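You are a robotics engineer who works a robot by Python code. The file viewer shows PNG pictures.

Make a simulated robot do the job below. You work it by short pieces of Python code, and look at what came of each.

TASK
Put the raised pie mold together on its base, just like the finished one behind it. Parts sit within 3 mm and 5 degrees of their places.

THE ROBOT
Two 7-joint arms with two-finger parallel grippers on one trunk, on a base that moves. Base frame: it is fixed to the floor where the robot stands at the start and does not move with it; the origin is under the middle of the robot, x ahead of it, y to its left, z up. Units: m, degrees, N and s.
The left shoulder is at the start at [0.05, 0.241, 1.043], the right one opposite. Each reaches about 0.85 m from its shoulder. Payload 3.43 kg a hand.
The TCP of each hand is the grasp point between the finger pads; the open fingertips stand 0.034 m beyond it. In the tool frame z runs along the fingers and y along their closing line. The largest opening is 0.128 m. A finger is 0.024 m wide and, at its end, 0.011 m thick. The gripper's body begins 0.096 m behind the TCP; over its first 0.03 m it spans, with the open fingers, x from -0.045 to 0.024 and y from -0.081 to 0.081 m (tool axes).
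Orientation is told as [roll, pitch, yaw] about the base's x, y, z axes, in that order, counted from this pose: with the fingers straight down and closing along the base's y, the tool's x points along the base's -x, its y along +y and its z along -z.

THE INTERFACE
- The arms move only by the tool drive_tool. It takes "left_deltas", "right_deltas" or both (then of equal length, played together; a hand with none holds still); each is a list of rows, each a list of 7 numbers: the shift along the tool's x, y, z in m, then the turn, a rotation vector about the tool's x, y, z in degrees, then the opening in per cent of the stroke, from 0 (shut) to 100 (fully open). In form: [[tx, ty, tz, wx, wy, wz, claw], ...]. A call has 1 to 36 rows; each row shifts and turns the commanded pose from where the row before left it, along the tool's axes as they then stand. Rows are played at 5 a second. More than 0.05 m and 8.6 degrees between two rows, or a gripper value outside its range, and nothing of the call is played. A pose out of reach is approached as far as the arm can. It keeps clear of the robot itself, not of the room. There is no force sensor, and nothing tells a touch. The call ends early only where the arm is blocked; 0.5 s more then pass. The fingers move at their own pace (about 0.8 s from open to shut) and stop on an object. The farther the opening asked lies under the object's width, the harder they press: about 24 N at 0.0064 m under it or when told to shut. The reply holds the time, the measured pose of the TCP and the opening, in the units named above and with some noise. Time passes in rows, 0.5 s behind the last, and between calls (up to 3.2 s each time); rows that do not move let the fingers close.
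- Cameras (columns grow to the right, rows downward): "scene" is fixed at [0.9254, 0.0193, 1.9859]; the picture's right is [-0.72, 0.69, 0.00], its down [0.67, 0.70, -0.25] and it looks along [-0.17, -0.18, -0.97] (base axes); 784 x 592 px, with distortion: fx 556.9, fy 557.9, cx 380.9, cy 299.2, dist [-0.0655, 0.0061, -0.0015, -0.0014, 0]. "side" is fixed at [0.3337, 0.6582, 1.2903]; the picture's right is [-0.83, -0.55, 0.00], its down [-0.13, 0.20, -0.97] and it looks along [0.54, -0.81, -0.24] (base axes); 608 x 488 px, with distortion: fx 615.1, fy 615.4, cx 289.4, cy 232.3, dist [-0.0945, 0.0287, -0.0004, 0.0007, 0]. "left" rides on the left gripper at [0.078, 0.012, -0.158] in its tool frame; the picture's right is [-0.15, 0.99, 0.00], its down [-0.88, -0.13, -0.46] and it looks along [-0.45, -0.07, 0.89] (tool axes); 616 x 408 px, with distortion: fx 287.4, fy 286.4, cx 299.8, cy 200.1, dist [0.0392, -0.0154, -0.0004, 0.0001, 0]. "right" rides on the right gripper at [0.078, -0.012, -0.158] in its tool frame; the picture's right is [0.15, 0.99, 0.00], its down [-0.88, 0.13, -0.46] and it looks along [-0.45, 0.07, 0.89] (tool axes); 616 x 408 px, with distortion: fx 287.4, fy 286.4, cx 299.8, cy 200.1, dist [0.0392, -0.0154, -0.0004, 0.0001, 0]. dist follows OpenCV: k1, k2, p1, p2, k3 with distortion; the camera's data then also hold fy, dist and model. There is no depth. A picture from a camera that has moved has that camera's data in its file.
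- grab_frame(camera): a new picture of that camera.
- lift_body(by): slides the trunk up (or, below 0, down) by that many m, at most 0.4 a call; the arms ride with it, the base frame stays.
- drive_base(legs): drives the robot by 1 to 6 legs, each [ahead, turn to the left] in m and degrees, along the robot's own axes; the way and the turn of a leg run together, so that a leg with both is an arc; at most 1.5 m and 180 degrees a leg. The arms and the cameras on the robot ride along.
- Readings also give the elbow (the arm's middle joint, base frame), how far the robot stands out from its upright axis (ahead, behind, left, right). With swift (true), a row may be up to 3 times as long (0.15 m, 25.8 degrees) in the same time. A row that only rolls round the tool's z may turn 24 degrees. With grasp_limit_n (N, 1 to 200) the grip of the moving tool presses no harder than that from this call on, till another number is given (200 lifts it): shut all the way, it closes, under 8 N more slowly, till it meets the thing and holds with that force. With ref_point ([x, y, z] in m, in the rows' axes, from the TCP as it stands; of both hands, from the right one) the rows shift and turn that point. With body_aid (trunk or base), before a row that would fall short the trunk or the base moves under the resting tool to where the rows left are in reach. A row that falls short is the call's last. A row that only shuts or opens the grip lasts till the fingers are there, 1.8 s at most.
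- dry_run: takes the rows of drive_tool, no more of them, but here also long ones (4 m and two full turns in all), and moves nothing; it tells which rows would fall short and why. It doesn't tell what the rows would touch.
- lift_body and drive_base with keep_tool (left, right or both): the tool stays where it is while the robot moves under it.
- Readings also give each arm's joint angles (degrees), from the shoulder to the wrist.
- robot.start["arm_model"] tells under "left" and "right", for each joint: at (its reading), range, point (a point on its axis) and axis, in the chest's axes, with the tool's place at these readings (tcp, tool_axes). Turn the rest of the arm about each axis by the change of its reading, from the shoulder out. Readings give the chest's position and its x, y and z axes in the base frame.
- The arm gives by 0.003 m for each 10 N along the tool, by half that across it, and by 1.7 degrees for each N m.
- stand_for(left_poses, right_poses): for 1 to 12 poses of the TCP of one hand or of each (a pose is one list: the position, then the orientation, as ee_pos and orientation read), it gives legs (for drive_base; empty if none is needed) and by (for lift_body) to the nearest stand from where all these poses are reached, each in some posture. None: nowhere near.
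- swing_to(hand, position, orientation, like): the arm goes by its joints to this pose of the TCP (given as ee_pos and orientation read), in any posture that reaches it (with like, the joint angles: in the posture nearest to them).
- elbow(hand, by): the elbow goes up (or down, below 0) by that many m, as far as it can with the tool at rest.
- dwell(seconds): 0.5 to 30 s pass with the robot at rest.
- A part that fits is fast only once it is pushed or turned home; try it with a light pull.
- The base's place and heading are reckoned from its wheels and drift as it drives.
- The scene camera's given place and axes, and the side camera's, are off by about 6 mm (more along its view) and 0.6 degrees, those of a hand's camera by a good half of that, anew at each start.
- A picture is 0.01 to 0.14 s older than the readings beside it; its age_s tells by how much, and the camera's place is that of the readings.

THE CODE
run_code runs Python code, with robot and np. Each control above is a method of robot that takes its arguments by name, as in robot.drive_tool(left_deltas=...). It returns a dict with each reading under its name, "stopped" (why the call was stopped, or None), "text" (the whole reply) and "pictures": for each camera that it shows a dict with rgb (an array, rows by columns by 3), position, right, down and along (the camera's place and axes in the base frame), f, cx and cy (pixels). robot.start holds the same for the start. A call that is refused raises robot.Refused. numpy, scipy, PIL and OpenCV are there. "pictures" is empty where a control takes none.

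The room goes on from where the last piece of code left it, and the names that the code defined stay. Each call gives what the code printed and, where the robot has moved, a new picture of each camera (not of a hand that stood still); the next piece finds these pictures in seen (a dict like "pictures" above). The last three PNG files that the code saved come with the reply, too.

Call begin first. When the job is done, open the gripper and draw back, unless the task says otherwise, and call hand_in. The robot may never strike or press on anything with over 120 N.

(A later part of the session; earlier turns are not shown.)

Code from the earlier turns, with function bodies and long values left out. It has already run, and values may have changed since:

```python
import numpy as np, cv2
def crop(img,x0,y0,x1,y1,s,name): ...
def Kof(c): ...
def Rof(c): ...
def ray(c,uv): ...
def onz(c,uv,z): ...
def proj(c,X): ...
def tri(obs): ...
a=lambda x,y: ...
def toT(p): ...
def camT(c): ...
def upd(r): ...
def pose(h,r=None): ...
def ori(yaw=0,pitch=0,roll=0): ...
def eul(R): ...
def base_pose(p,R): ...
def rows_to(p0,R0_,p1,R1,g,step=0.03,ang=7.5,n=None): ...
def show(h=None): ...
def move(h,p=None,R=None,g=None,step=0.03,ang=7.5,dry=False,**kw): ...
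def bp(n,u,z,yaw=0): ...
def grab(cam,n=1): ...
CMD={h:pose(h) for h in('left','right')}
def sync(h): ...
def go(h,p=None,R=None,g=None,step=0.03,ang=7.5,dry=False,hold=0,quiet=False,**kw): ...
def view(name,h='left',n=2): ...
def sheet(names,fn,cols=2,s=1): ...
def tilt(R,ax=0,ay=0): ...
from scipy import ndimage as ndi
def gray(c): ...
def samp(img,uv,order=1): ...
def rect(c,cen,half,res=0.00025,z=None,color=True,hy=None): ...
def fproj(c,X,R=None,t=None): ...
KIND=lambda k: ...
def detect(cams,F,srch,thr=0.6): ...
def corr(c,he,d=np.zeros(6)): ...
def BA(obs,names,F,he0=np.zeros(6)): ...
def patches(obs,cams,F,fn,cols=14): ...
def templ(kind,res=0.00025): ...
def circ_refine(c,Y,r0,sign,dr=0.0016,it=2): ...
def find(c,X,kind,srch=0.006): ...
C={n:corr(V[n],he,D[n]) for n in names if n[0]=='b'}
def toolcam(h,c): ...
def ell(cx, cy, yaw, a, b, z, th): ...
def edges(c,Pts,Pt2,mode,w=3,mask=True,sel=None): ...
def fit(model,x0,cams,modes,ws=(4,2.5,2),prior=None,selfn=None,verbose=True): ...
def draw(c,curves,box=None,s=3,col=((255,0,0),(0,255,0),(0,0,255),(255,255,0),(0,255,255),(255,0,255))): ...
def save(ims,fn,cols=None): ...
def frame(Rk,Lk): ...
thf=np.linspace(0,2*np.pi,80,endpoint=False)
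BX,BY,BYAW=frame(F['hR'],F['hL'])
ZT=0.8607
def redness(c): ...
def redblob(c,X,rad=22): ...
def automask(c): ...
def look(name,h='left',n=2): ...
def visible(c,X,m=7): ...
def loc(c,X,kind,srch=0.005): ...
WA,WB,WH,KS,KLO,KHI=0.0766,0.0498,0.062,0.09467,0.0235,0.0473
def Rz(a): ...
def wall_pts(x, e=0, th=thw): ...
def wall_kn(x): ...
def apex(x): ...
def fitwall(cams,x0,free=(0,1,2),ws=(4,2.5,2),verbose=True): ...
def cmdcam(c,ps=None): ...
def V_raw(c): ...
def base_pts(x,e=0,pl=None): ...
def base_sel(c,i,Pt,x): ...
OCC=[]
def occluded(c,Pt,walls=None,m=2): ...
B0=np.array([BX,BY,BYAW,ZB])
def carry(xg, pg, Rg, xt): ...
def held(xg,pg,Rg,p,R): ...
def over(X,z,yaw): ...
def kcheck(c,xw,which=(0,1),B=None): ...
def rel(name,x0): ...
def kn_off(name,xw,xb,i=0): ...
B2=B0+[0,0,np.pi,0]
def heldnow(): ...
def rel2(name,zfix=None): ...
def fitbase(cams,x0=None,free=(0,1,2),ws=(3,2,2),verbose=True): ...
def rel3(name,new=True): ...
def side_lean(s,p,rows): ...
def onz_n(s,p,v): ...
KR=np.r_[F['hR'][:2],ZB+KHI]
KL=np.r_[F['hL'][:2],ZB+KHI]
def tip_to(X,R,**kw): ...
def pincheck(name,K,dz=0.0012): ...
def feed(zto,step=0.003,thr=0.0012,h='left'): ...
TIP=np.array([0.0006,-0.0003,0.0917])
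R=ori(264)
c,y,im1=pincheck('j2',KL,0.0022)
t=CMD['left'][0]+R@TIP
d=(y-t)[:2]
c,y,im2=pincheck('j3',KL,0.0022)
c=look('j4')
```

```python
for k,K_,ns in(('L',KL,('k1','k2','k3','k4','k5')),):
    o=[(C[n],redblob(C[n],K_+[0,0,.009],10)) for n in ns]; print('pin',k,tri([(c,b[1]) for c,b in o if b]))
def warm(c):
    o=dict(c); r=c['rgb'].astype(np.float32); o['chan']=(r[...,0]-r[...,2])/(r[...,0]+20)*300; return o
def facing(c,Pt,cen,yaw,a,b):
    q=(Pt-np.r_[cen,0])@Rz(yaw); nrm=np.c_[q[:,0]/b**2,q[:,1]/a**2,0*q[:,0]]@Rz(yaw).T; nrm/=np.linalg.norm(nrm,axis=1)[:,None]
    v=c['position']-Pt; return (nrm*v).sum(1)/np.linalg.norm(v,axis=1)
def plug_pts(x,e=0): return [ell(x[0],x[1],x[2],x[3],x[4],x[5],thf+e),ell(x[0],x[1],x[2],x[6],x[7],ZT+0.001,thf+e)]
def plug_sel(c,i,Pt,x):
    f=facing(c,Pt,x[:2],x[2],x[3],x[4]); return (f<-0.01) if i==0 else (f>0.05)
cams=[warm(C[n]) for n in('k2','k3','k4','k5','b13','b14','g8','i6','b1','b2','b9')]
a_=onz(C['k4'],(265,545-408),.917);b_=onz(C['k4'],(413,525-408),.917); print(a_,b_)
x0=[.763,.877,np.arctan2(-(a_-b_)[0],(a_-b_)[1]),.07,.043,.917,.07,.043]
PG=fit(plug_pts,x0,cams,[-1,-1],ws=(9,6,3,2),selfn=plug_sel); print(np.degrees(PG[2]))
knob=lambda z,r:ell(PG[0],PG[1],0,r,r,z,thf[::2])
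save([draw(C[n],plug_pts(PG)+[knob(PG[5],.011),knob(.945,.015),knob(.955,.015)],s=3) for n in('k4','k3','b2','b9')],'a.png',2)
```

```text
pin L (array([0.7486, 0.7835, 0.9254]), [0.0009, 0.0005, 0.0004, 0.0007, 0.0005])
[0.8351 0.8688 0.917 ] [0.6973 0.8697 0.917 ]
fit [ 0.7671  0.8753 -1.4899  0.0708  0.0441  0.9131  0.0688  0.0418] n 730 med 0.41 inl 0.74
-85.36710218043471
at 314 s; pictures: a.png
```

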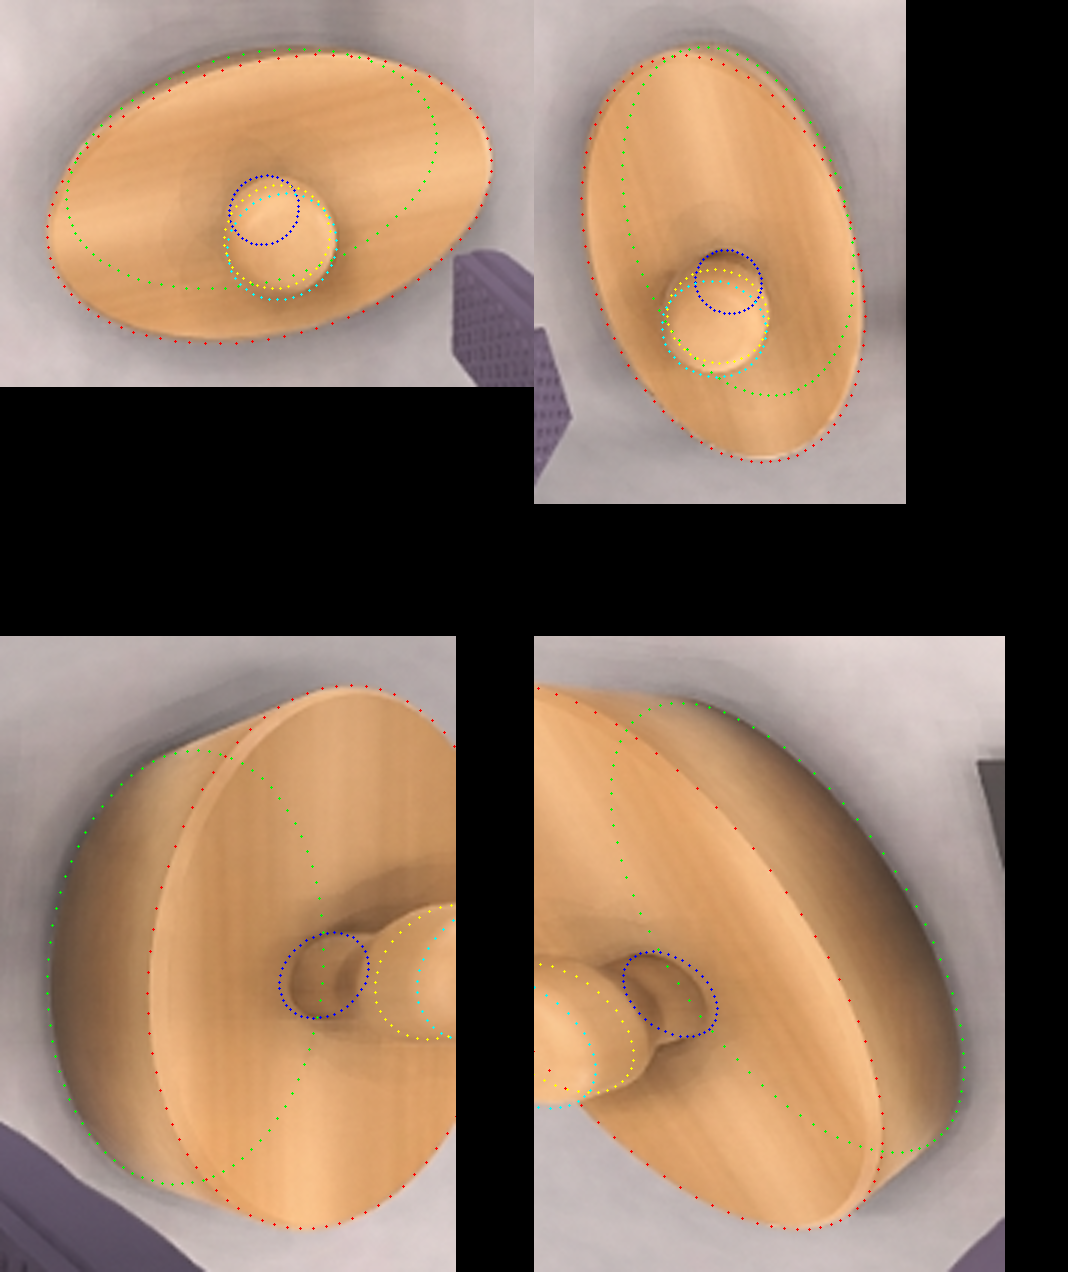

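```python
psi=np.degrees(PG[2])+180
go('left',[0.80,0.86,1.03],ori(psi),g=45)
r=upd(robot.lift_body(by=0.05,keep_tool='left')); sync('right'); show('left')
go('left',[PG[0],PG[1],1.01],ori(psi))
def fitplug(cams,x0,zb=None,ws=(5,3,2),free=(0,1,2),verbose=True):
    x0=np.array(x0,float); free=list(free)   # cx,cy,yaw,z0
    def full(y): x=x0.copy(); x[free]=y; return x
    def pts(y,e):
        x=full(y); return [ell(x[0],x[1],x[2],PG[3],PG[4],x[3]+PG[5]-ZT,thf+e)]
    x=full(fit(pts,x0[free],[warm(c) for c in cams],[-1],ws=ws,selfn=lambda c,i,Pt,y:facing(c,Pt,full(y)[:2],full(y)[2],PG[3],PG[4])<0.03,verbose=False))
    if verbose: print('plug',x[:2],'yaw %.2f'%np.degrees(x[2]),'z0 %.4f'%x[3])
    return x
P0=np.array([PG[0],PG[1],PG[2],ZT])
c=look('l1'); fitplug([c],P0); x=fitplug([cmdcam(c)],P0+[0,0,0,.0015]); print('was',P0)
```

```text
left cmd [0.8  0.86 1.03] err mm [-0.6 -2.1 -2.5] deg [-0.07 -0.31  0.17] gap 0.058 elb [0.536 0.941 1.141] q [ 143   74 -116   97  -74  113  -63]
left p [0.7992 0.8578 1.028 ] rpy [-0.3  0.1 94.6] gap 0.058 elbow [0.527 0.948 1.168] q [140.9, 78.2, -119.8, 101.7, -76.3, 107.6, -63.1]
t 318.3 chest [0.4273 0.4061 1.112 ] hd 0.8 out [0.444, 0.28, 0.602, 0.472] trunk [-0.286, 0.115]
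left cmd [0.7671 0.8753 1.01  ] err mm [ 0.1 -1.  -3.2] deg [-0.07 -0.41 -0.03] gap 0.058 elb [0.497 0.958 1.132] q [ 142   87 -119  108  -80  111  -64]
plug [0.7664 0.8754] yaw -85.68 z0 0.8607
plug [0.766  0.8772] yaw -85.76 z0 0.8622
was [ 0.7671  0.8753 -1.4899  0.8607]
at 320 s; pictures: scene, right, left, side
```

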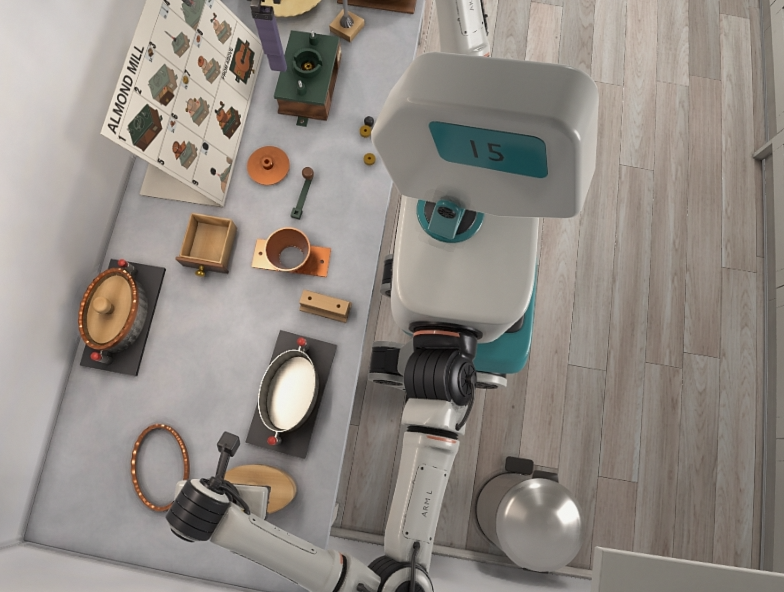

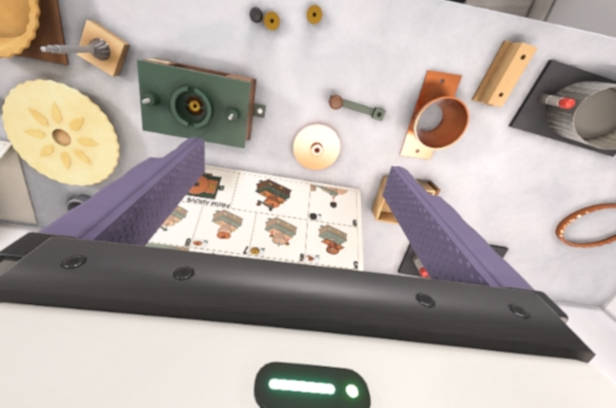

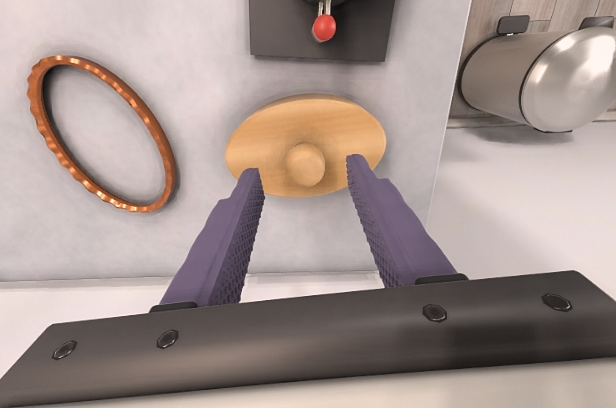

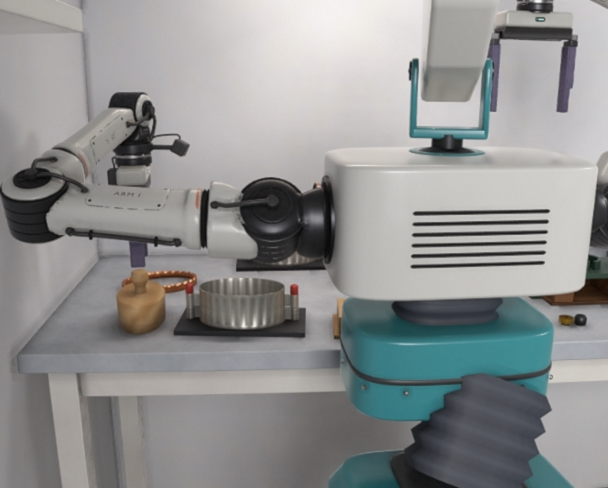

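```python
go('left',[0.7663,0.8768,0.9585],step=0.01)
look('l2')
go('left',g=27,hold=1); go('left',g=0,hold=3)
c=look('l3'); pg,Rg=CMD['left']
xg=fitplug([cmdcam(c)],P0+[0,0,0,.002]); fitplug([cmdcam(c)],P0+[0,0,0,.002],free=(0,1,2,3)); fitplug([c],P0); print(pose('left')[0]-pg)
go('left',pg+[0,0,0.02],step=0.005)
c=look('l4'); x=fitplug([cmdcam(c,(pg,Rg))],xg)
save([draw(cmdcam(C[n],(pg,Rg)),[ell(xg[0],xg[1],xg[2],PG[3],PG[4],xg[3]+PG[5]-ZT,thf)],s=3) for n in('l3','l4')],'a.png')
```

```text
left cmd [0.7663 0.8768 0.9585] err mm [-0.6 -0.5 -2.4] deg [-0.08 -0.21 -0.03] gap 0.058 elb [0.485 0.957 1.114] q [ 136   91 -121  111  -85  104  -65]
left cmd [0.7663 0.8768 0.9585] err mm [-0.7 -0.5 -2.4] deg [-0.08 -0.21 -0.03] gap 0.0351 elb [0.485 0.957 1.114] q [ 136   91 -121  111  -85  104  -65]
left cmd [0.7663 0.8768 0.9585] err mm [-0.5 -0.4 -2.4] deg [-0.09 -0.11 -0.03] gap 0.0308 elb [0.488 0.958 1.113] q [ 136   91 -121  111  -85  104  -65]
plug [0.7661 0.8765] yaw -85.87 z0 0.8627
plug [0.7661 0.8765] yaw -85.84 z0 0.8629
plug [0.7673 0.8757] yaw -85.93 z0 0.8607
[-0.0005 -0.0004 -0.0024]
left cmd [0.7663 0.8768 0.9785] err mm [ 1.5 -1.8 -1.5] deg [-0.08 -0.21 -0.03] gap 0.0308 elb [0.492 0.956 1.122] q [ 137   89 -118  110  -83  107  -65]
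plug [0.7661 0.8765] yaw -85.80 z0 0.8627
at 326 s; pictures: scene, left, side, a.png
```

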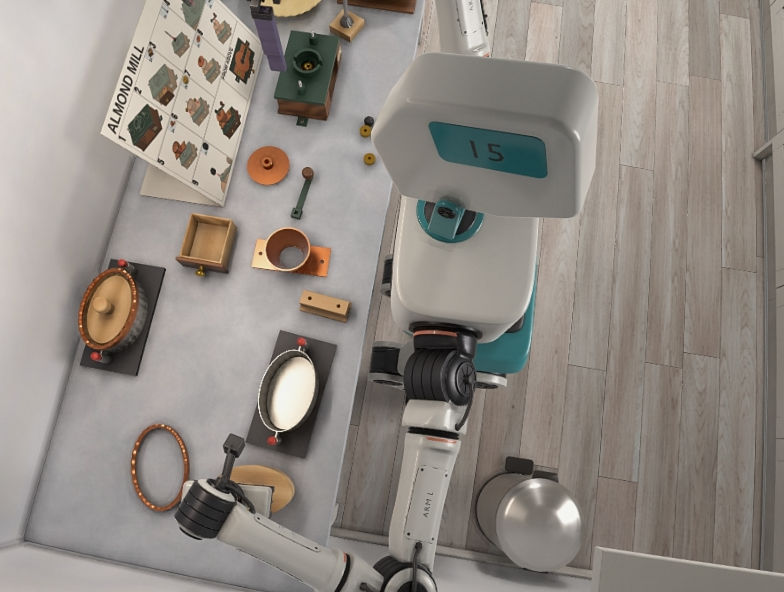

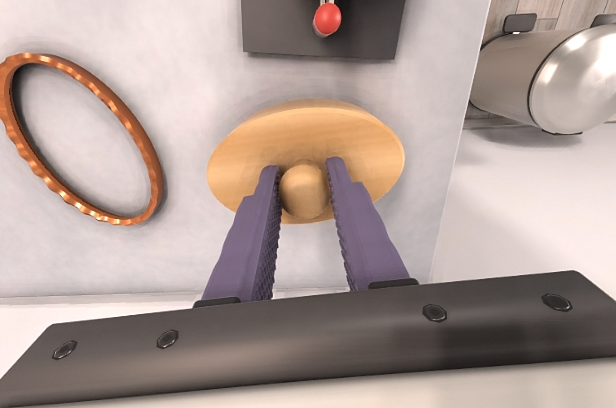

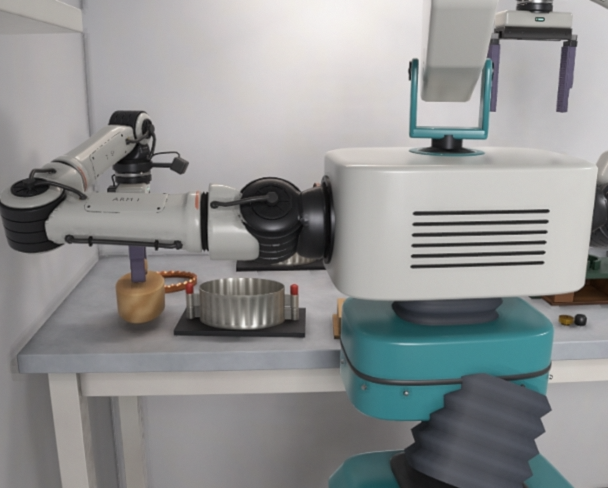

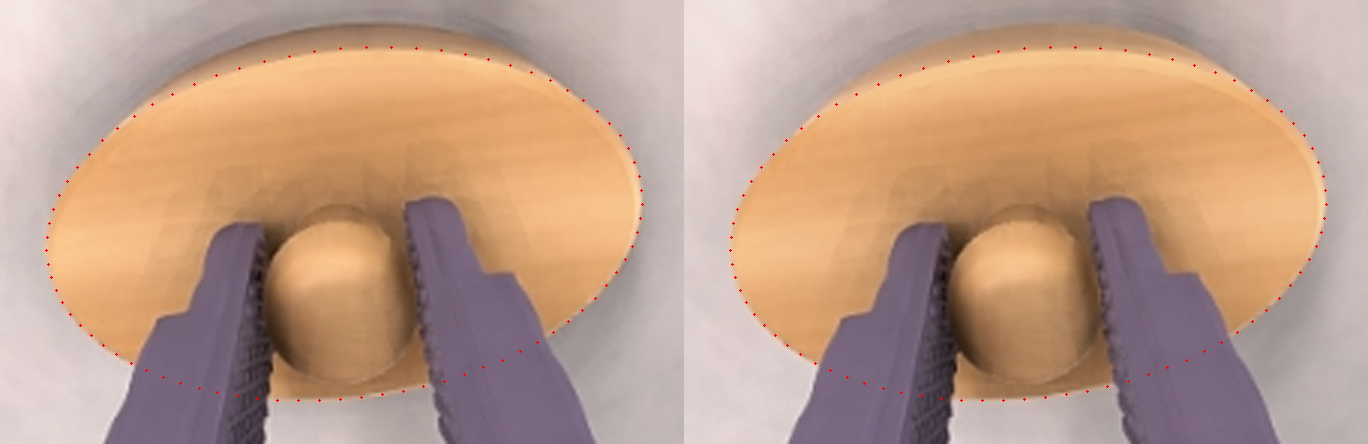

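```python
xg=np.array([0.7661,0.8765,np.radians(-85.8),0.8629])
PT=np.array([BX,BY,BYAW,0.8738]); pt,Rt=carry(xg,pg,Rg,PT); print(pt,eul(Rt))
go('left',[0.77,0.87,1.058],step=0.015)
go('left',[pt[0],pt[1]+0.001,1.058],Rt,step=0.012,ang=4)
go('left',[pt[0],pt[1]+0.001,1.042],step=0.006)
def heldp():
    p,R=CMD['left']; dR=R@Rg.T; o=p+dR@(np.array([xg[0],xg[1],xg[3]])-pg); return np.array([o[0],o[1],xg[2]+np.arctan2(dR[1,0],dR[0,0]),o[2]])
def plugmask(c,x,m=2):
    M=np.zeros(c['rgb'].shape[:2],np.uint8); P_=np.vstack([ell(x[0],x[1],x[2],PG[3],PG[4],x[3]+z,thf) for z in(0.002,PG[5]-ZT)])
    cv2.fillConvexPoly(M,cv2.convexHull(np.round(fproj(c,P_)).astype(np.int32)),1); return ndi.maximum_filter(M,2*m+1)
def plugcheck(name,dz=0.002):
    c=cmdcam(look(name)); x0=heldp(); xp=fitplug([c],x0,verbose=False); c2=dict(c); c2['mask']=c['mask']|plugmask(c,xp); OCC[:]=[B0,B2]
    xb=fitbase([c2],B0+[0,0,0,dz],verbose=False)
    print(name,'plug-held',((xp-x0)[:2]*1e3).round(2),round(np.degrees(xp[2]-x0[2]),2),'base',((xb-B0)[:2]*1e3).round(2),round(np.degrees(xb[2]-B0[2]),2),'plug-base',((xp-xb)[[0,1,3]]*1e3).round(2),round(np.degrees(xp[2]-xb[2]),2))
    for K_ in(KR,KL):
        b=redblob(c,K_+[0,0,.009+dz],8)
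        if b: print('   pin',((onz(c,b[1],0.9268+dz)-K_)[:2]*1e3).round(2))
    return c,draw(c,base_pts(xb)[3:]+[ell(xb[0],xb[1],xb[2],WA,WB,xb[3]+WH,thf),ell(xp[0],xp[1],xp[2],PG[3],PG[4],xp[3]+PG[5]-ZT,thf)],s=3.6)
c,im=plugcheck('l5'); save(im,'a.png')
```

```text
[0.7385 0.6894 0.9694] [  0.     0.   174.15]
left cmd [0.77  0.87  1.058] err mm [ 0.4 -0.7 -2.5] deg [-0.09 -0.11 -0.03] gap 0.0308 elb [0.514 0.953 1.159] q [ 145   82 -116  103  -76  115  -63]
left cmd [0.7385 0.6904 1.058 ] err mm [ 1.3 -0.7 -0.8] deg [-0.22 -0.18  0.35] gap 0.0308 elb [0.556 0.921 1.234] q [ 147   65 -117  124  -57   99   50]
left cmd [0.7385 0.6904 1.042 ] err mm [-0.3 -0.1 -1.4] deg [-0.11 -0.09  0.35] gap 0.0308 elb [0.559 0.926 1.226] q [ 146   66 -118  126  -59   98   50]
l5 plug-held [ 0.69 -0.19] 0.11 base [-0.14  0.55] -0.94 plug-base [ 0.83  0.25 73.7 ] 1.05
   pin [-1.89 -0.59]
   pin [0.07 2.62]
at 334 s; pictures: scene, left, side, a.png
```

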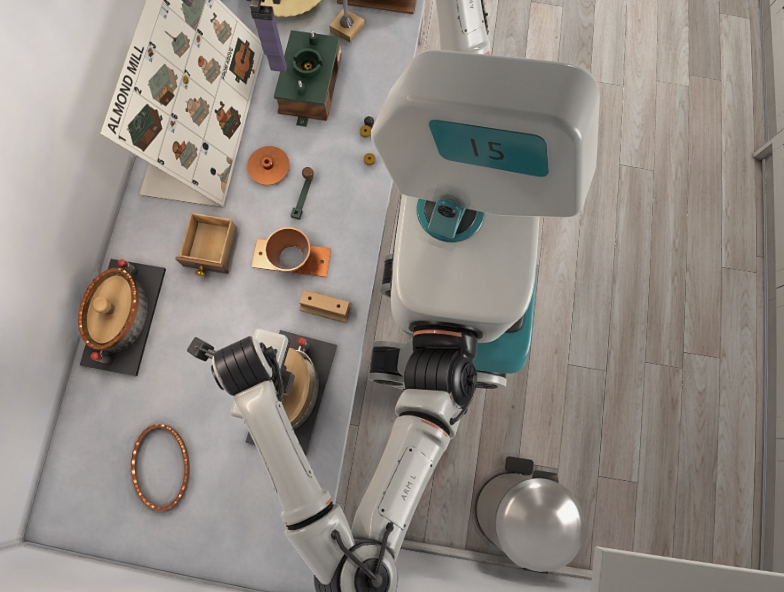

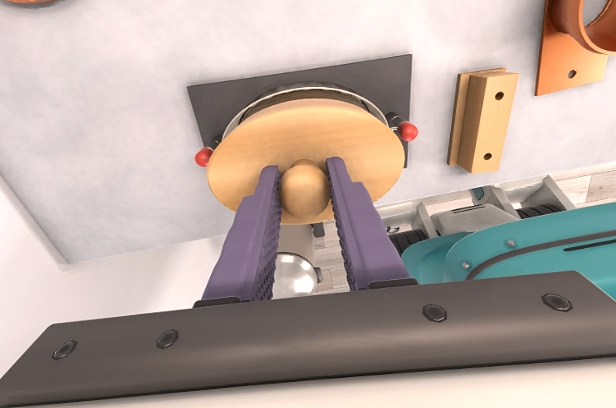

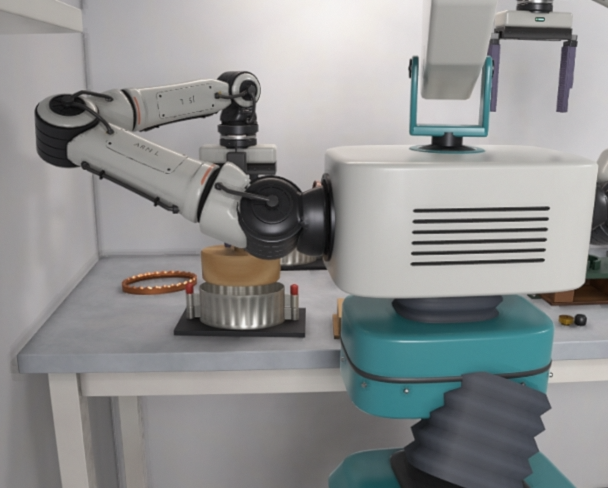

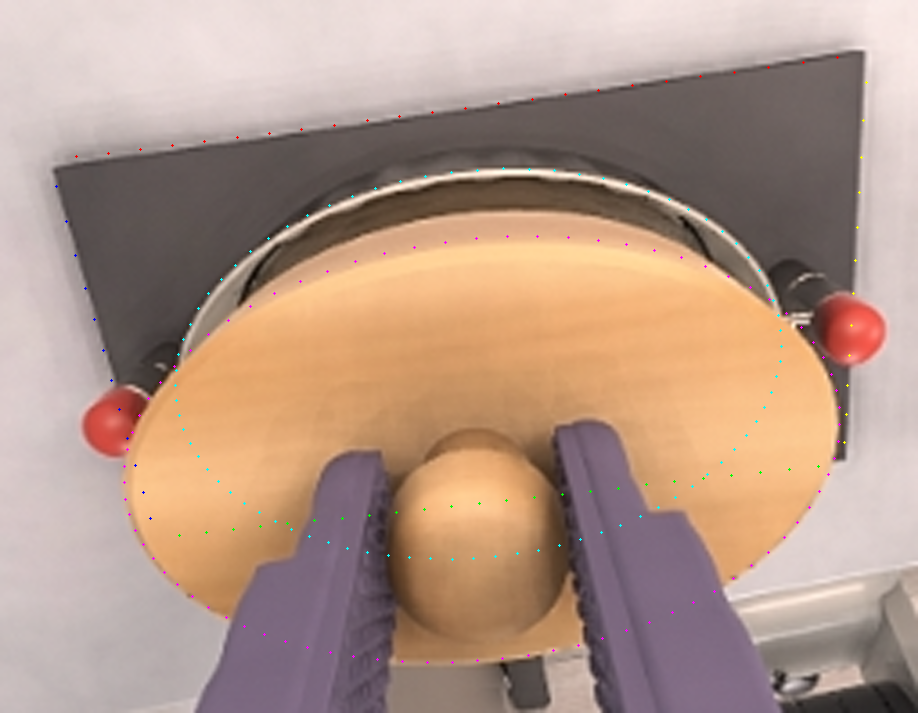

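```python
go('left',[pt[0]-0.0006,pt[1]+0.0008,1.02],Rz(np.radians(-0.4))@Rt,step=0.004)
feed(0.977,step=0.011,thr=0.001)
def rim_pts(x,e=0): return [ell(x[0],x[1],x[2],WA,WB,x[3]+WH,thf+e)]
def fitrim(cams,x0,free=(0,1,2),ws=(3,2,1.6)):
    x0=np.array(x0,float); free=list(free)
    def full(y): x=x0.copy(); x[free]=y; return x
    return full(fit(lambda y,e:rim_pts(full(y),e),x0[free],cams,['ridge'],ws=ws,verbose=False))
def plugcheck(name,dz=0.002):
    c=cmdcam(look(name)); x0=heldp(); xp=fitplug([c],x0,verbose=False,ws=(3,2,2)); c2=dict(c); c2['mask']=c['mask']|plugmask(c,xp,0)
    xb=fitrim([c2],B0+[0,0,0,dz])
    print(name,'plug-held',((xp-x0)[:2]*1e3).round(2),round(np.degrees(xp[2]-x0[2]),2),'rim',((xb-B0)[:2]*1e3).round(2),round(np.degrees(xb[2]-B0[2]),2),'plug-rim',((xp-xb)[[0,1,3]]*1e3).round(2),round(np.degrees(xp[2]-xb[2]),2))
    return c,draw(c,base_pts(xb)[3:]+rim_pts(xb)+[ell(xp[0],xp[1],xp[2],PG[3],PG[4],xp[3]+PG[5]-ZT,thf)],s=3.6)
c,im=plugcheck('l6'); save(im,'a.png')
```

```text
left cmd [0.7379 0.6902 1.02  ] err mm [-0.7 -1.  -0.5] deg [-0.11 -0.09  0.25] gap 0.0308 elb [0.559 0.926 1.217] q [ 145   67 -120  128  -62   95   50]
(1.009, 0.4, -0.5, -1.6) (0.998, -0.9, -1.4, -2.6) (0.987, 0.7, 0.9, -1.7) (0.977, -0.7, -1.9, -1.5)
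l6 plug-held [ 0.57 -1.02] -1.78 rim [-0.96  0.95] -0.17 plug-rim [ 0.93 -1.16  8.7 ] -2.01
at 343 s; pictures: scene, left, side, a.png
```

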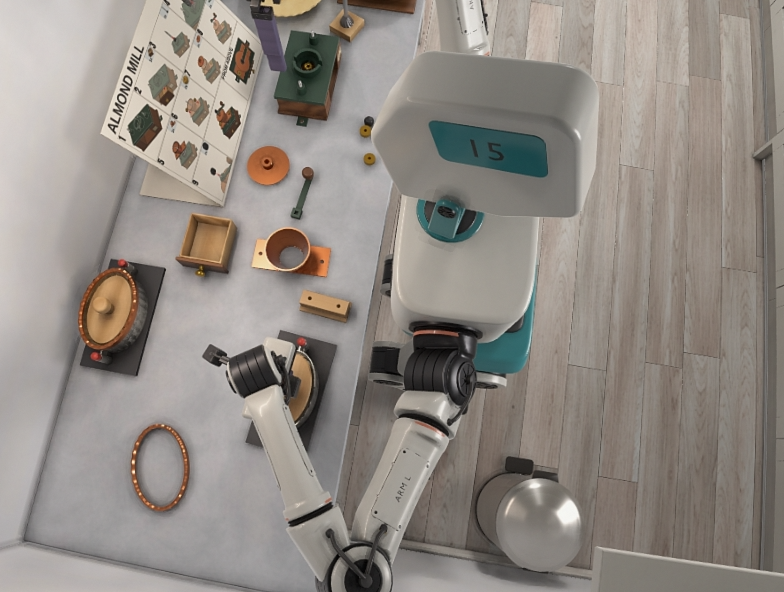

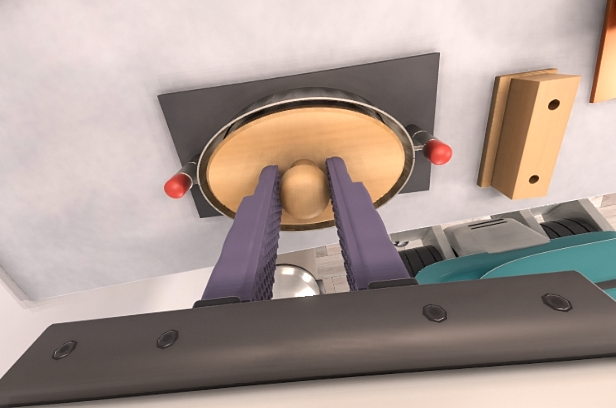

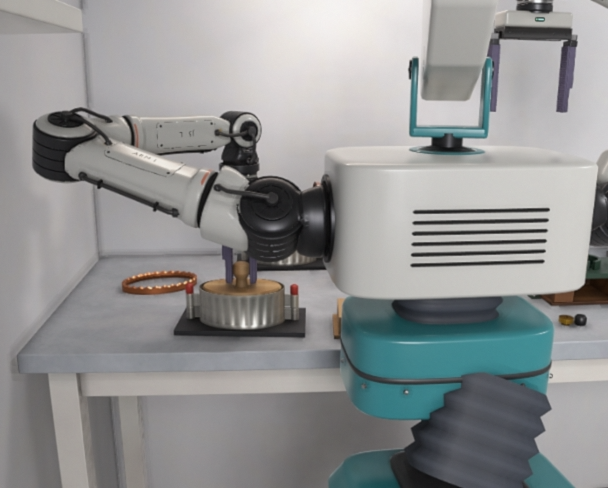

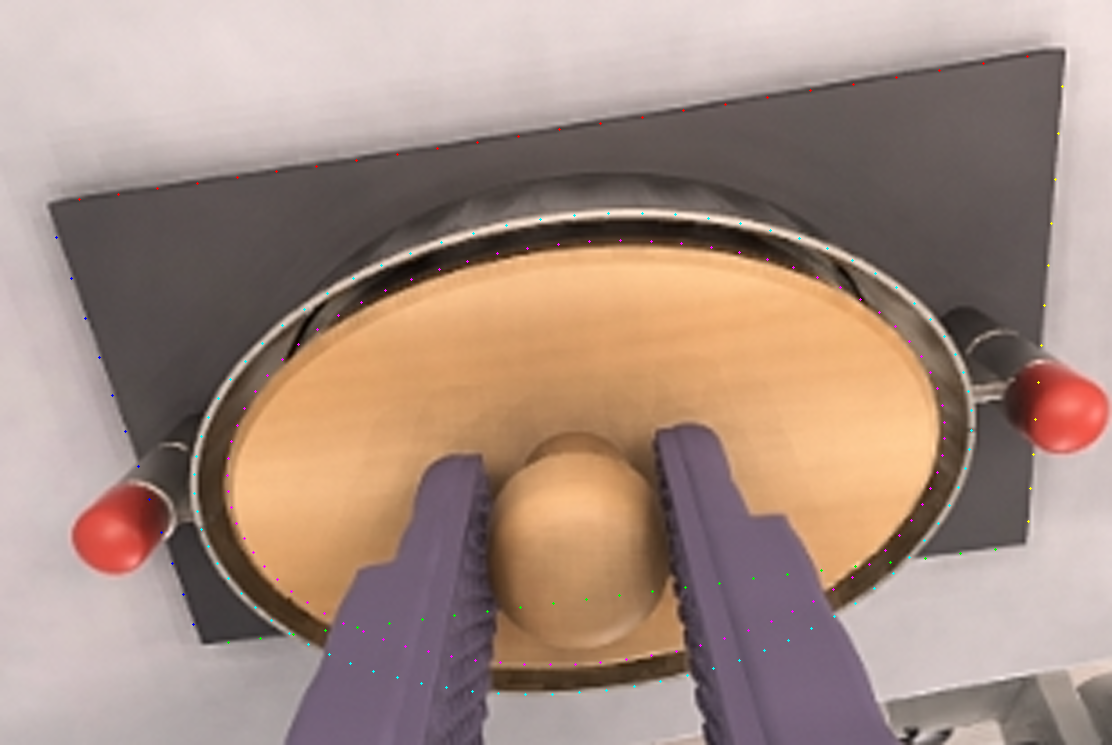

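```python
def fitplug2(cams,x0,free=(0,1,2),ws=(3,2,1.6)):
    x0=np.array(x0,float); free=list(free)
    def full(y): x=x0.copy(); x[free]=y; return x
    def pts(y,e):
        x=full(y); return [ell(x[0],x[1],x[2],PG[3]-.0003,PG[4]-.0003,x[3]+PG[5]-ZT,thf+e)]
    return full(fit(pts,x0[free],cams,[-1],ws=ws,verbose=False))
def plugcheck(name,new=True,dz=0.002):
    c=cmdcam(look(name) if new else C[name]); x0=heldp(); xp=fitplug2([c],x0); c2=dict(c); c2['mask']=c['mask']|plugmask(c,xp,0)
    xb=fitrim([c2],B0+[0,0,0,dz])
    print(name,'plug-held',((xp-x0)[:2]*1e3).round(2),round(np.degrees(xp[2]-x0[2]),2),'rim',((xb-B0)[:2]*1e3).round(2),round(np.degrees(xb[2]-B0[2]),2),'plug-rim',((xp-xb)[[0,1,3]]*1e3).round(2),round(np.degrees(xp[2]-xb[2]),2))
    return xp-xb
d=plugcheck('l6',False)
assert np.abs(d[:2]).max()<0.002 and abs(d[2])<0.03
go('left',CMD['left'][0]-[d[0],d[1],0.002],Rz(-d[2])@CMD['left'][1],step=0.001)
feed(0.9695,step=0.002,thr=0.0008)
plugcheck('l7')
```

```text
l6 plug-held [0.01 0.07] -0.04 rim [-0.95  0.94] -0.18 plug-rim [ 0.35 -0.07  8.7 ] -0.27
left cmd [0.7375 0.6903 0.975 ] err mm [ 0.8  0.5 -0.5] deg [-0.11 -0.09 -0.02] gap 0.0308 elb [0.56  0.932 1.203] q [ 140   69 -123  132  -68   90   51]
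(0.973, -0.4, -0.6, -1.7) (0.971, 1.1, -0.6, -0.9) (0.9695, 1.1, -0.9, 0.4)
l7 plug-held [0.15 0.13] 0.03 rim [ 0.07 -0.46] 0.58 plug-rim [-0.88  1.46  1.2 ] -0.68
at 346 s; pictures: scene, left, side
```

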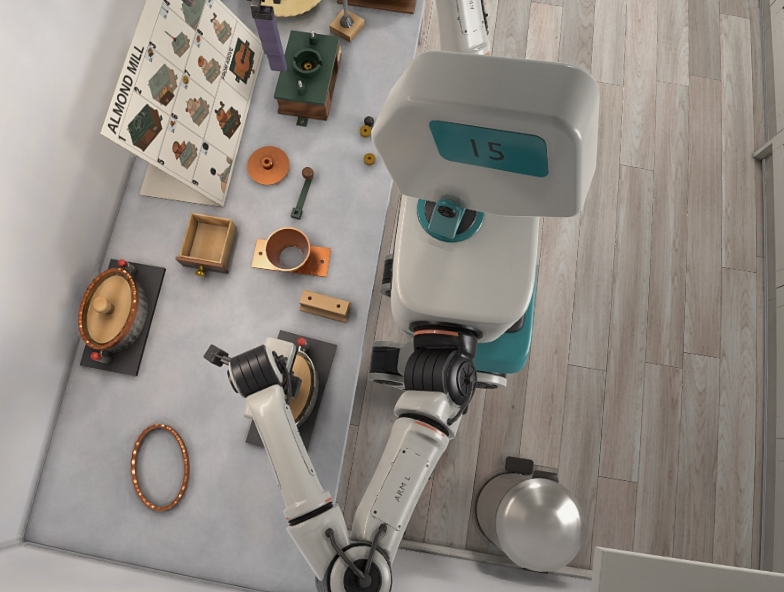

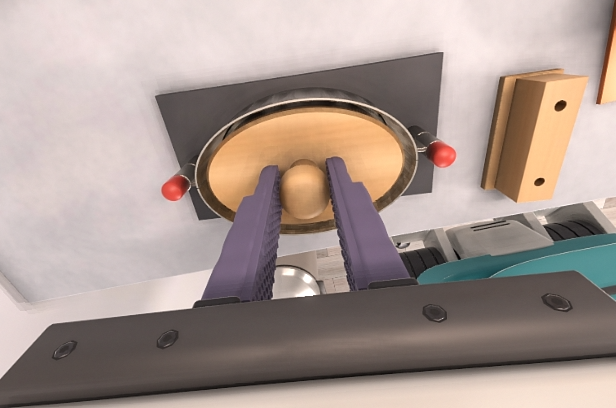

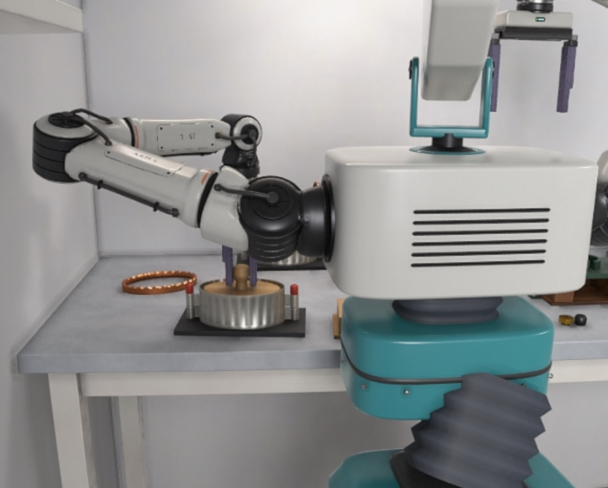

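```python
plugcheck('l7',False,0.0)
p,R=CMD['left']
go('left',p+[0,0,0.004],step=0.002); go('left',p+[0,-0.0012,0.004],Rz(np.radians(0.4))@R,hold=1)
d=plugcheck('l8',True,0.0015)
go('left',CMD['left'][0]-[0,0,0.0032],step=0.001,hold=1)
d=plugcheck('l9',True,0.0008)
```

```text
l7 plug-held [0.15 0.13] 0.03 rim [-1.02  0.78] -0.06 plug-rim [0.21 0.22 3.2 ] -0.04
left cmd [0.7375 0.6903 0.9735] err mm [ 0.3 -0.4 -2.6] deg [-0.01 -0.1  -0.12] gap 0.0308 elb [0.559 0.933 1.201] q [ 139   69 -123  132  -69   90   52]
left cmd [0.7375 0.6891 0.9735] err mm [ 1.2 -1.2 -1.9] deg [0.   0.   0.08] gap 0.0308 elb [0.562 0.93  1.208] q [ 140   69 -124  133  -69   89   52]
l8 plug-held [0.09 0.14] 0.05 rim [-1.33  1.35] -0.02 plug-rim [ 0.46 -1.54  5.7 ] 0.34
left cmd [0.7375 0.6891 0.9703] err mm [ 2.4 -1.9 -0.3] deg [ 0.09 -0.11 -0.02] gap 0.0308 elb [0.562 0.93  1.208] q [ 140   69 -124  133  -69   88   52]
l9 plug-held [0.12 0.09] 0.09 rim [-1.35  1.27] -0.04 plug-rim [ 0.52 -1.5   3.2 ] 0.41
at 349 s; pictures: scene, side
```

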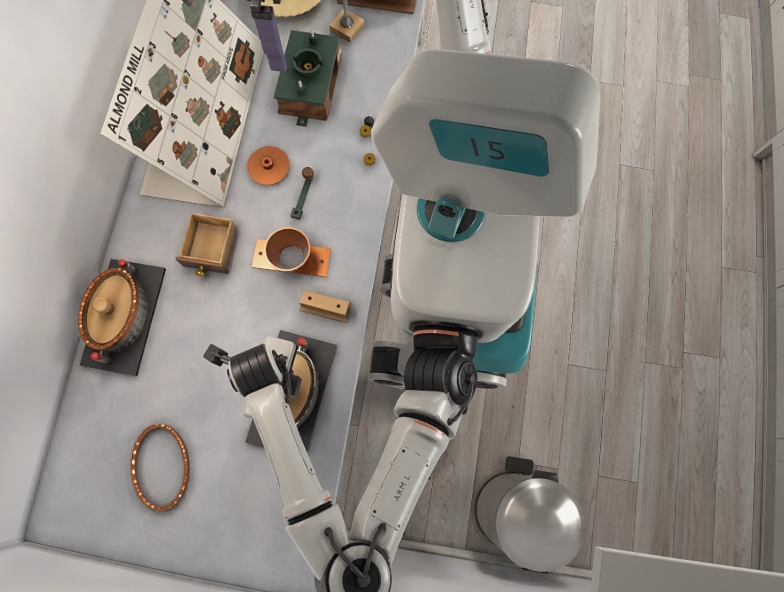

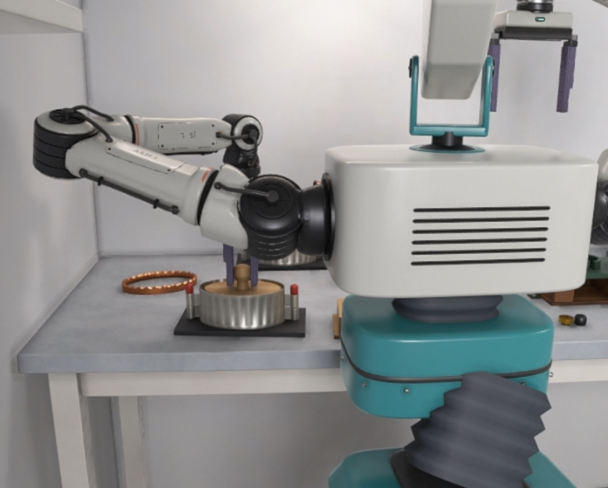

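```python
p,R=CMD['left']
go('left',p+[0,0,0.0035],step=0.002); go('left',p+[-0.0003,0.0014,0.0035],Rz(np.radians(-0.35))@R,hold=1)
d=plugcheck('l10',True,0.0015)
go('left',CMD['left'][0]-[0,0,0.0035],step=0.001,hold=1)
d=plugcheck('l11',True,0.0008)
```

```text
left cmd [0.7375 0.6891 0.9738] err mm [ 0.8 -1.3 -1.5] deg [-0.11 -0.09 -0.02] gap 0.0308 elb [0.561 0.932 1.209] q [ 140   69 -124  132  -69   89   52]
left cmd [0.7372 0.6905 0.9738] err mm [-0.  -2.3 -2. ] deg [-0.11 -0.09  0.33] gap 0.0308 elb [0.561 0.933 1.206] q [ 140   69 -124  133  -69   89   52]
l10 plug-held [0.09 0.15] -0.06 rim [-1.75  1.42] -0.37 plug-rim [ 0.59 -0.2   6.  ] 0.23
left cmd [0.7372 0.6905 0.9703] err mm [ 0.9 -2.3  0.4] deg [ 0.18 -0.22  0.33] gap 0.0308 elb [0.56  0.932 1.207] q [ 140   69 -124  133  -69   89   52]
l11 plug-held [0.06 0.04] -0.09 rim [-0.97  1.4 ] -0.51 plug-rim [-0.22 -0.29  3.2 ] 0.33
at 353 s; pictures: scene, side
```

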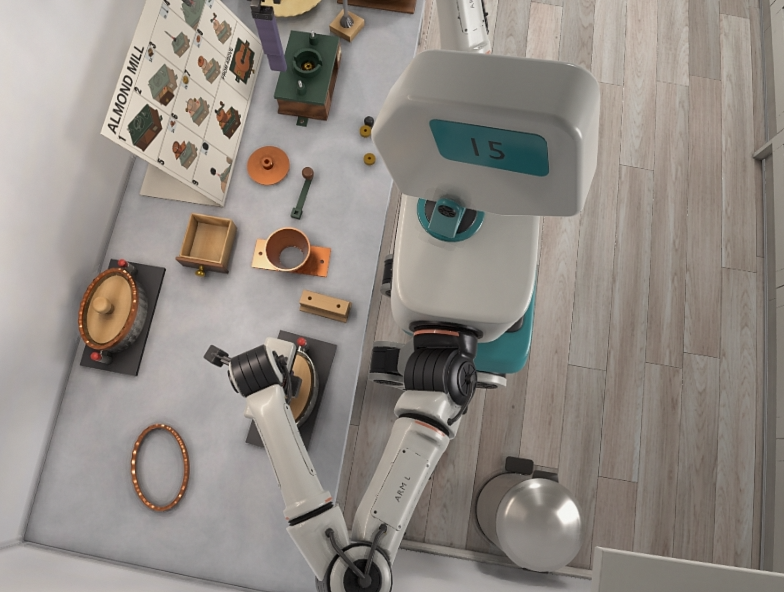

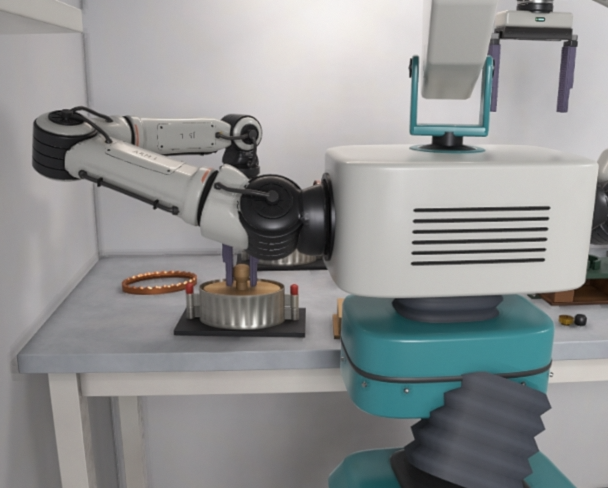

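```python
go('left',g=30,hold=2); go('left',g=42,hold=1)
go('left',CMD['left'][0]+[0,0,0.06],step=0.012)
go('left',*over([BX,BY],1.03,90),g=100); c=look('m1')
xb=fitrim([c],B0); xp=fitplug2([c],PT); print('plug-rim',((xp-xb)[:2]*1e3).round(2),np.degrees(xp[2]-xb[2]),'rim',(xb-B0)[:2]*1e3)
im=draw(c,rim_pts(xb)+[ell(xp[0],xp[1],xp[2],PG[3],PG[4],xp[3]+PG[5]-ZT,thf)],s=4)
go('left',[0.93,0.80,1.03],ori(110)); go('left',[0.96,0.885,0.96],ori(110)); look('m2')
go('left',[0.93,0.87,0.96],ori(200)); look('m3')
save([im],'a.png'); sheet(['m2','m3'],'b.png')
```

```text
left cmd [0.7372 0.6905 0.9703] err mm [-0.9 -1.6 -3.2] deg [ 0.09 -0.11 -0.07] gap 0.0384 elb [0.561 0.934 1.204] q [ 140   69 -124  133  -70   89   52]
left cmd [0.7372 0.6905 0.9703] err mm [-0.9 -1.6 -3.2] deg [ 0.09 -0.11 -0.07] gap 0.0539 elb [0.561 0.934 1.204] q [ 140   69 -124  133  -70   89   52]
left cmd [0.7372 0.6905 1.0303] err mm [-1.  -1.4 -0.6] deg [ 0.08 -0.21 -0.07] gap 0.0539 elb [0.557 0.926 1.222] q [ 144   67 -118  128  -61   96   50]
left cmd [0.7467 0.7648 1.03  ] err mm [ 0.  -1.8 -1.8] deg [ 0.1  0.2 -0.3] gap 0.128 elb [0.527 0.948 1.173] q [ 138   79 -112  122  -68  107  -46]
plug-rim [ 1.47 -1.73] 2.6233663709886 rim [ 0.2382 -0.5212]
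left cmd [0.93 0.8  1.03] err mm [-0.3 -0.9 -1.6] deg [-0.38  0.18 -0.2 ] gap 0.128 elb [0.647 0.883 1.227] q [ 126   52 -118   76  -69   96  -51]
left cmd [0.96  0.885 0.96 ] err mm [ 0.5 -2.  -0.9] deg [-0.44  0.05 -0.2 ] gap 0.128 elb [0.66  0.884 1.195] q [ 116   52 -121   61  -71   89  -67]
left cmd [0.93 0.87 0.96] err mm [-1.4 -1.6 -1.9] deg [ 0.07 -0.19  0.1 ] gap 0.128 elb [0.63  0.903 1.201] q [ 122   58 -124   74  -73   88   30]
at 366 s; pictures: scene, left, side, a.png, b.png
```

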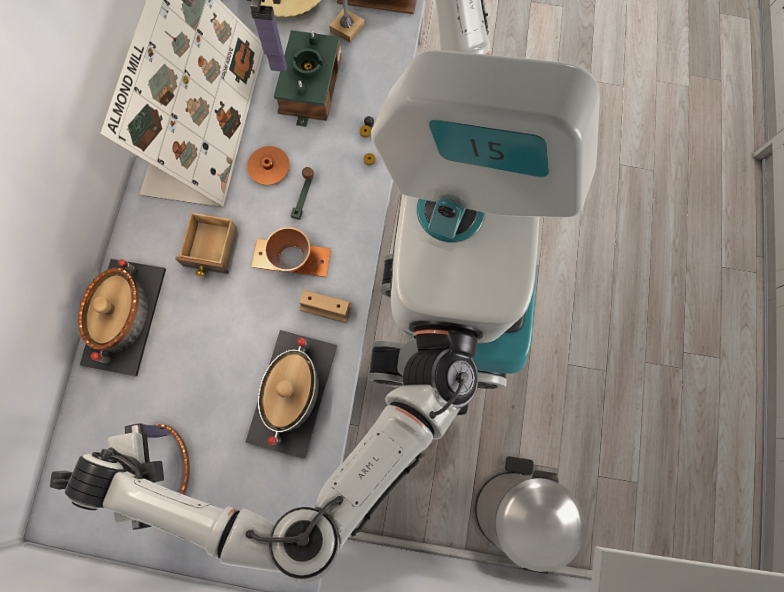

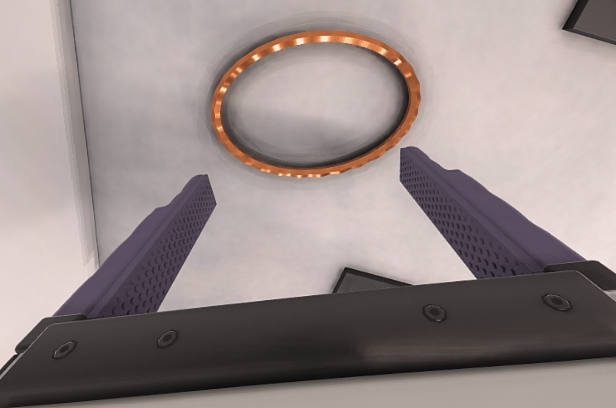

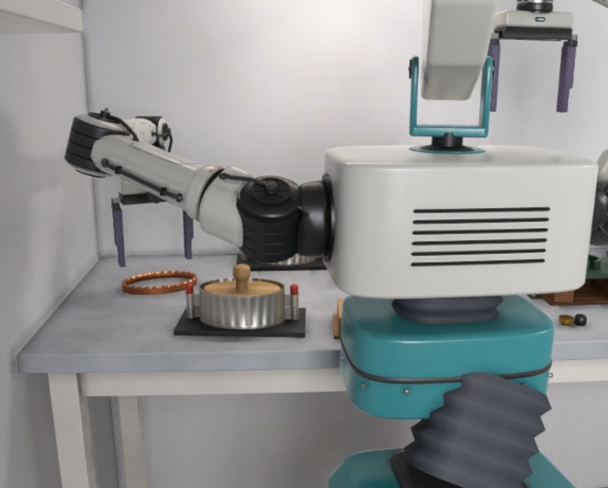

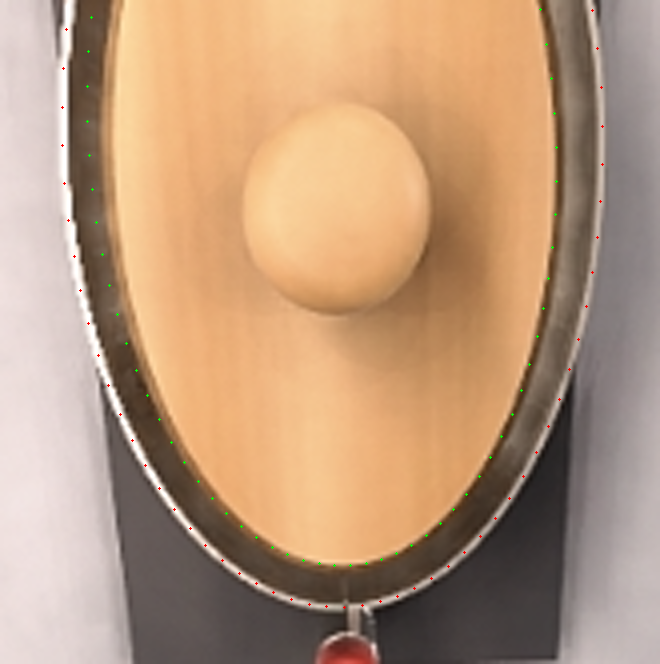

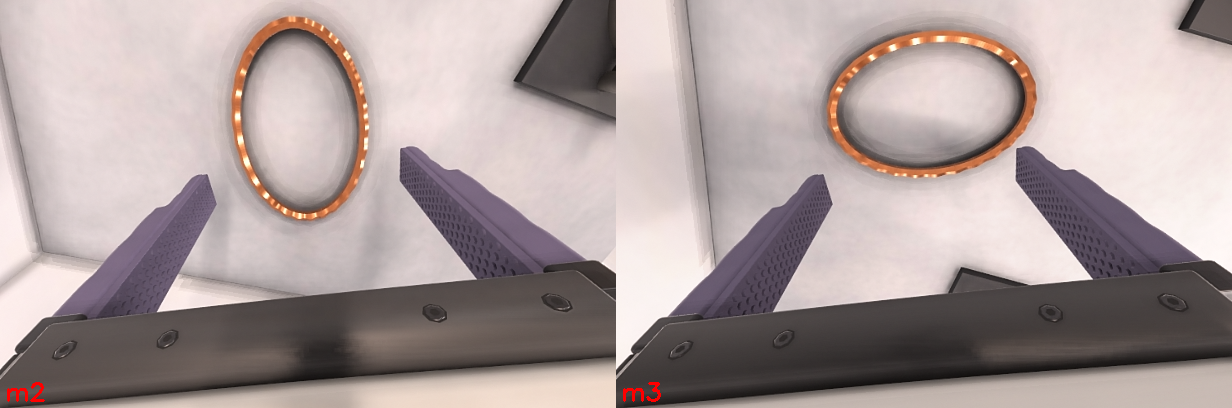

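```python
def ring_pts(x,e=0): return [ell(x[0],x[1],x[2],x[3],x[4],x[5],thf+e),ell(x[0],x[1],x[2],x[3],x[4],ZT,thf+e),ell(x[0],x[1],x[2],x[6],x[7],x[5],thf+e),ell(x[0],x[1],x[2],x[6],x[7],x[8],thf+e)]
def ring_sel(c,i,Pt,x):
    f=facing(c,Pt,x[:2],x[2],x[3],x[4]); return [f<-0.02,f>0.05,f>0.02,f<-0.05][i]
cams=[warm(C[n]) for n in('m2','m3','b13','b14','k4','k5','g8','i6','l1','l4')]
a_=onz(C['m2'],(291,15),.872);b_=onz(C['m2'],(305,220),.872); m_=(a_+b_)/2; print(a_,b_)
x0=[m_[0],m_[1],np.arctan2(-(b_-a_)[0],(b_-a_)[1]),.082,.055,.872,.075,.048,.866]
RG=fit(ring_pts,x0,cams,[-1,-1,1,1],ws=(6,4,3,2),selfn=ring_sel); print(np.degrees(RG[2]))
save([draw(C[n],ring_pts(RG),s=4) for n in('m2','l4')],'a.png',2)
# finished one
cam=[warm(C[n]) for n in('b4','b5','b6','b11')]
def fr(x,e=0): return [ell(x[0],x[1],x[2],RG[3],RG[4],x[3],thf+e),ell(x[0],x[1],x[2],RG[3],RG[4],x[3]-(RG[5]-ZT),thf+e)]
FR=fit(fr,[1.1134,.587,0,.94],cam,[-1,-1],ws=(6,4,2),selfn=lambda c,i,Pt,x:[facing(c,Pt,x[:2],x[2],RG[3],RG[4])<-.02,facing(c,Pt,x[:2],x[2],RG[3],RG[4])>.05][i])
save([draw(C[n],fr(FR),s=4) for n in('b5','b11')],'b.png',2)
```

```text
[0.9894 0.789  0.872 ] [0.9454 0.948  0.872 ]
fit [0.9652 0.8687 0.3141 0.0823 0.0551 0.8722 0.0751 0.0481 0.8651] n 1407 med 0.41 inl 0.71
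17.993927945266616
fit [ 1.1127  0.5884 -0.0145  0.9382] n 238 med 0.55 inl 0.63
at 366 s; pictures: a.png, b.png
```

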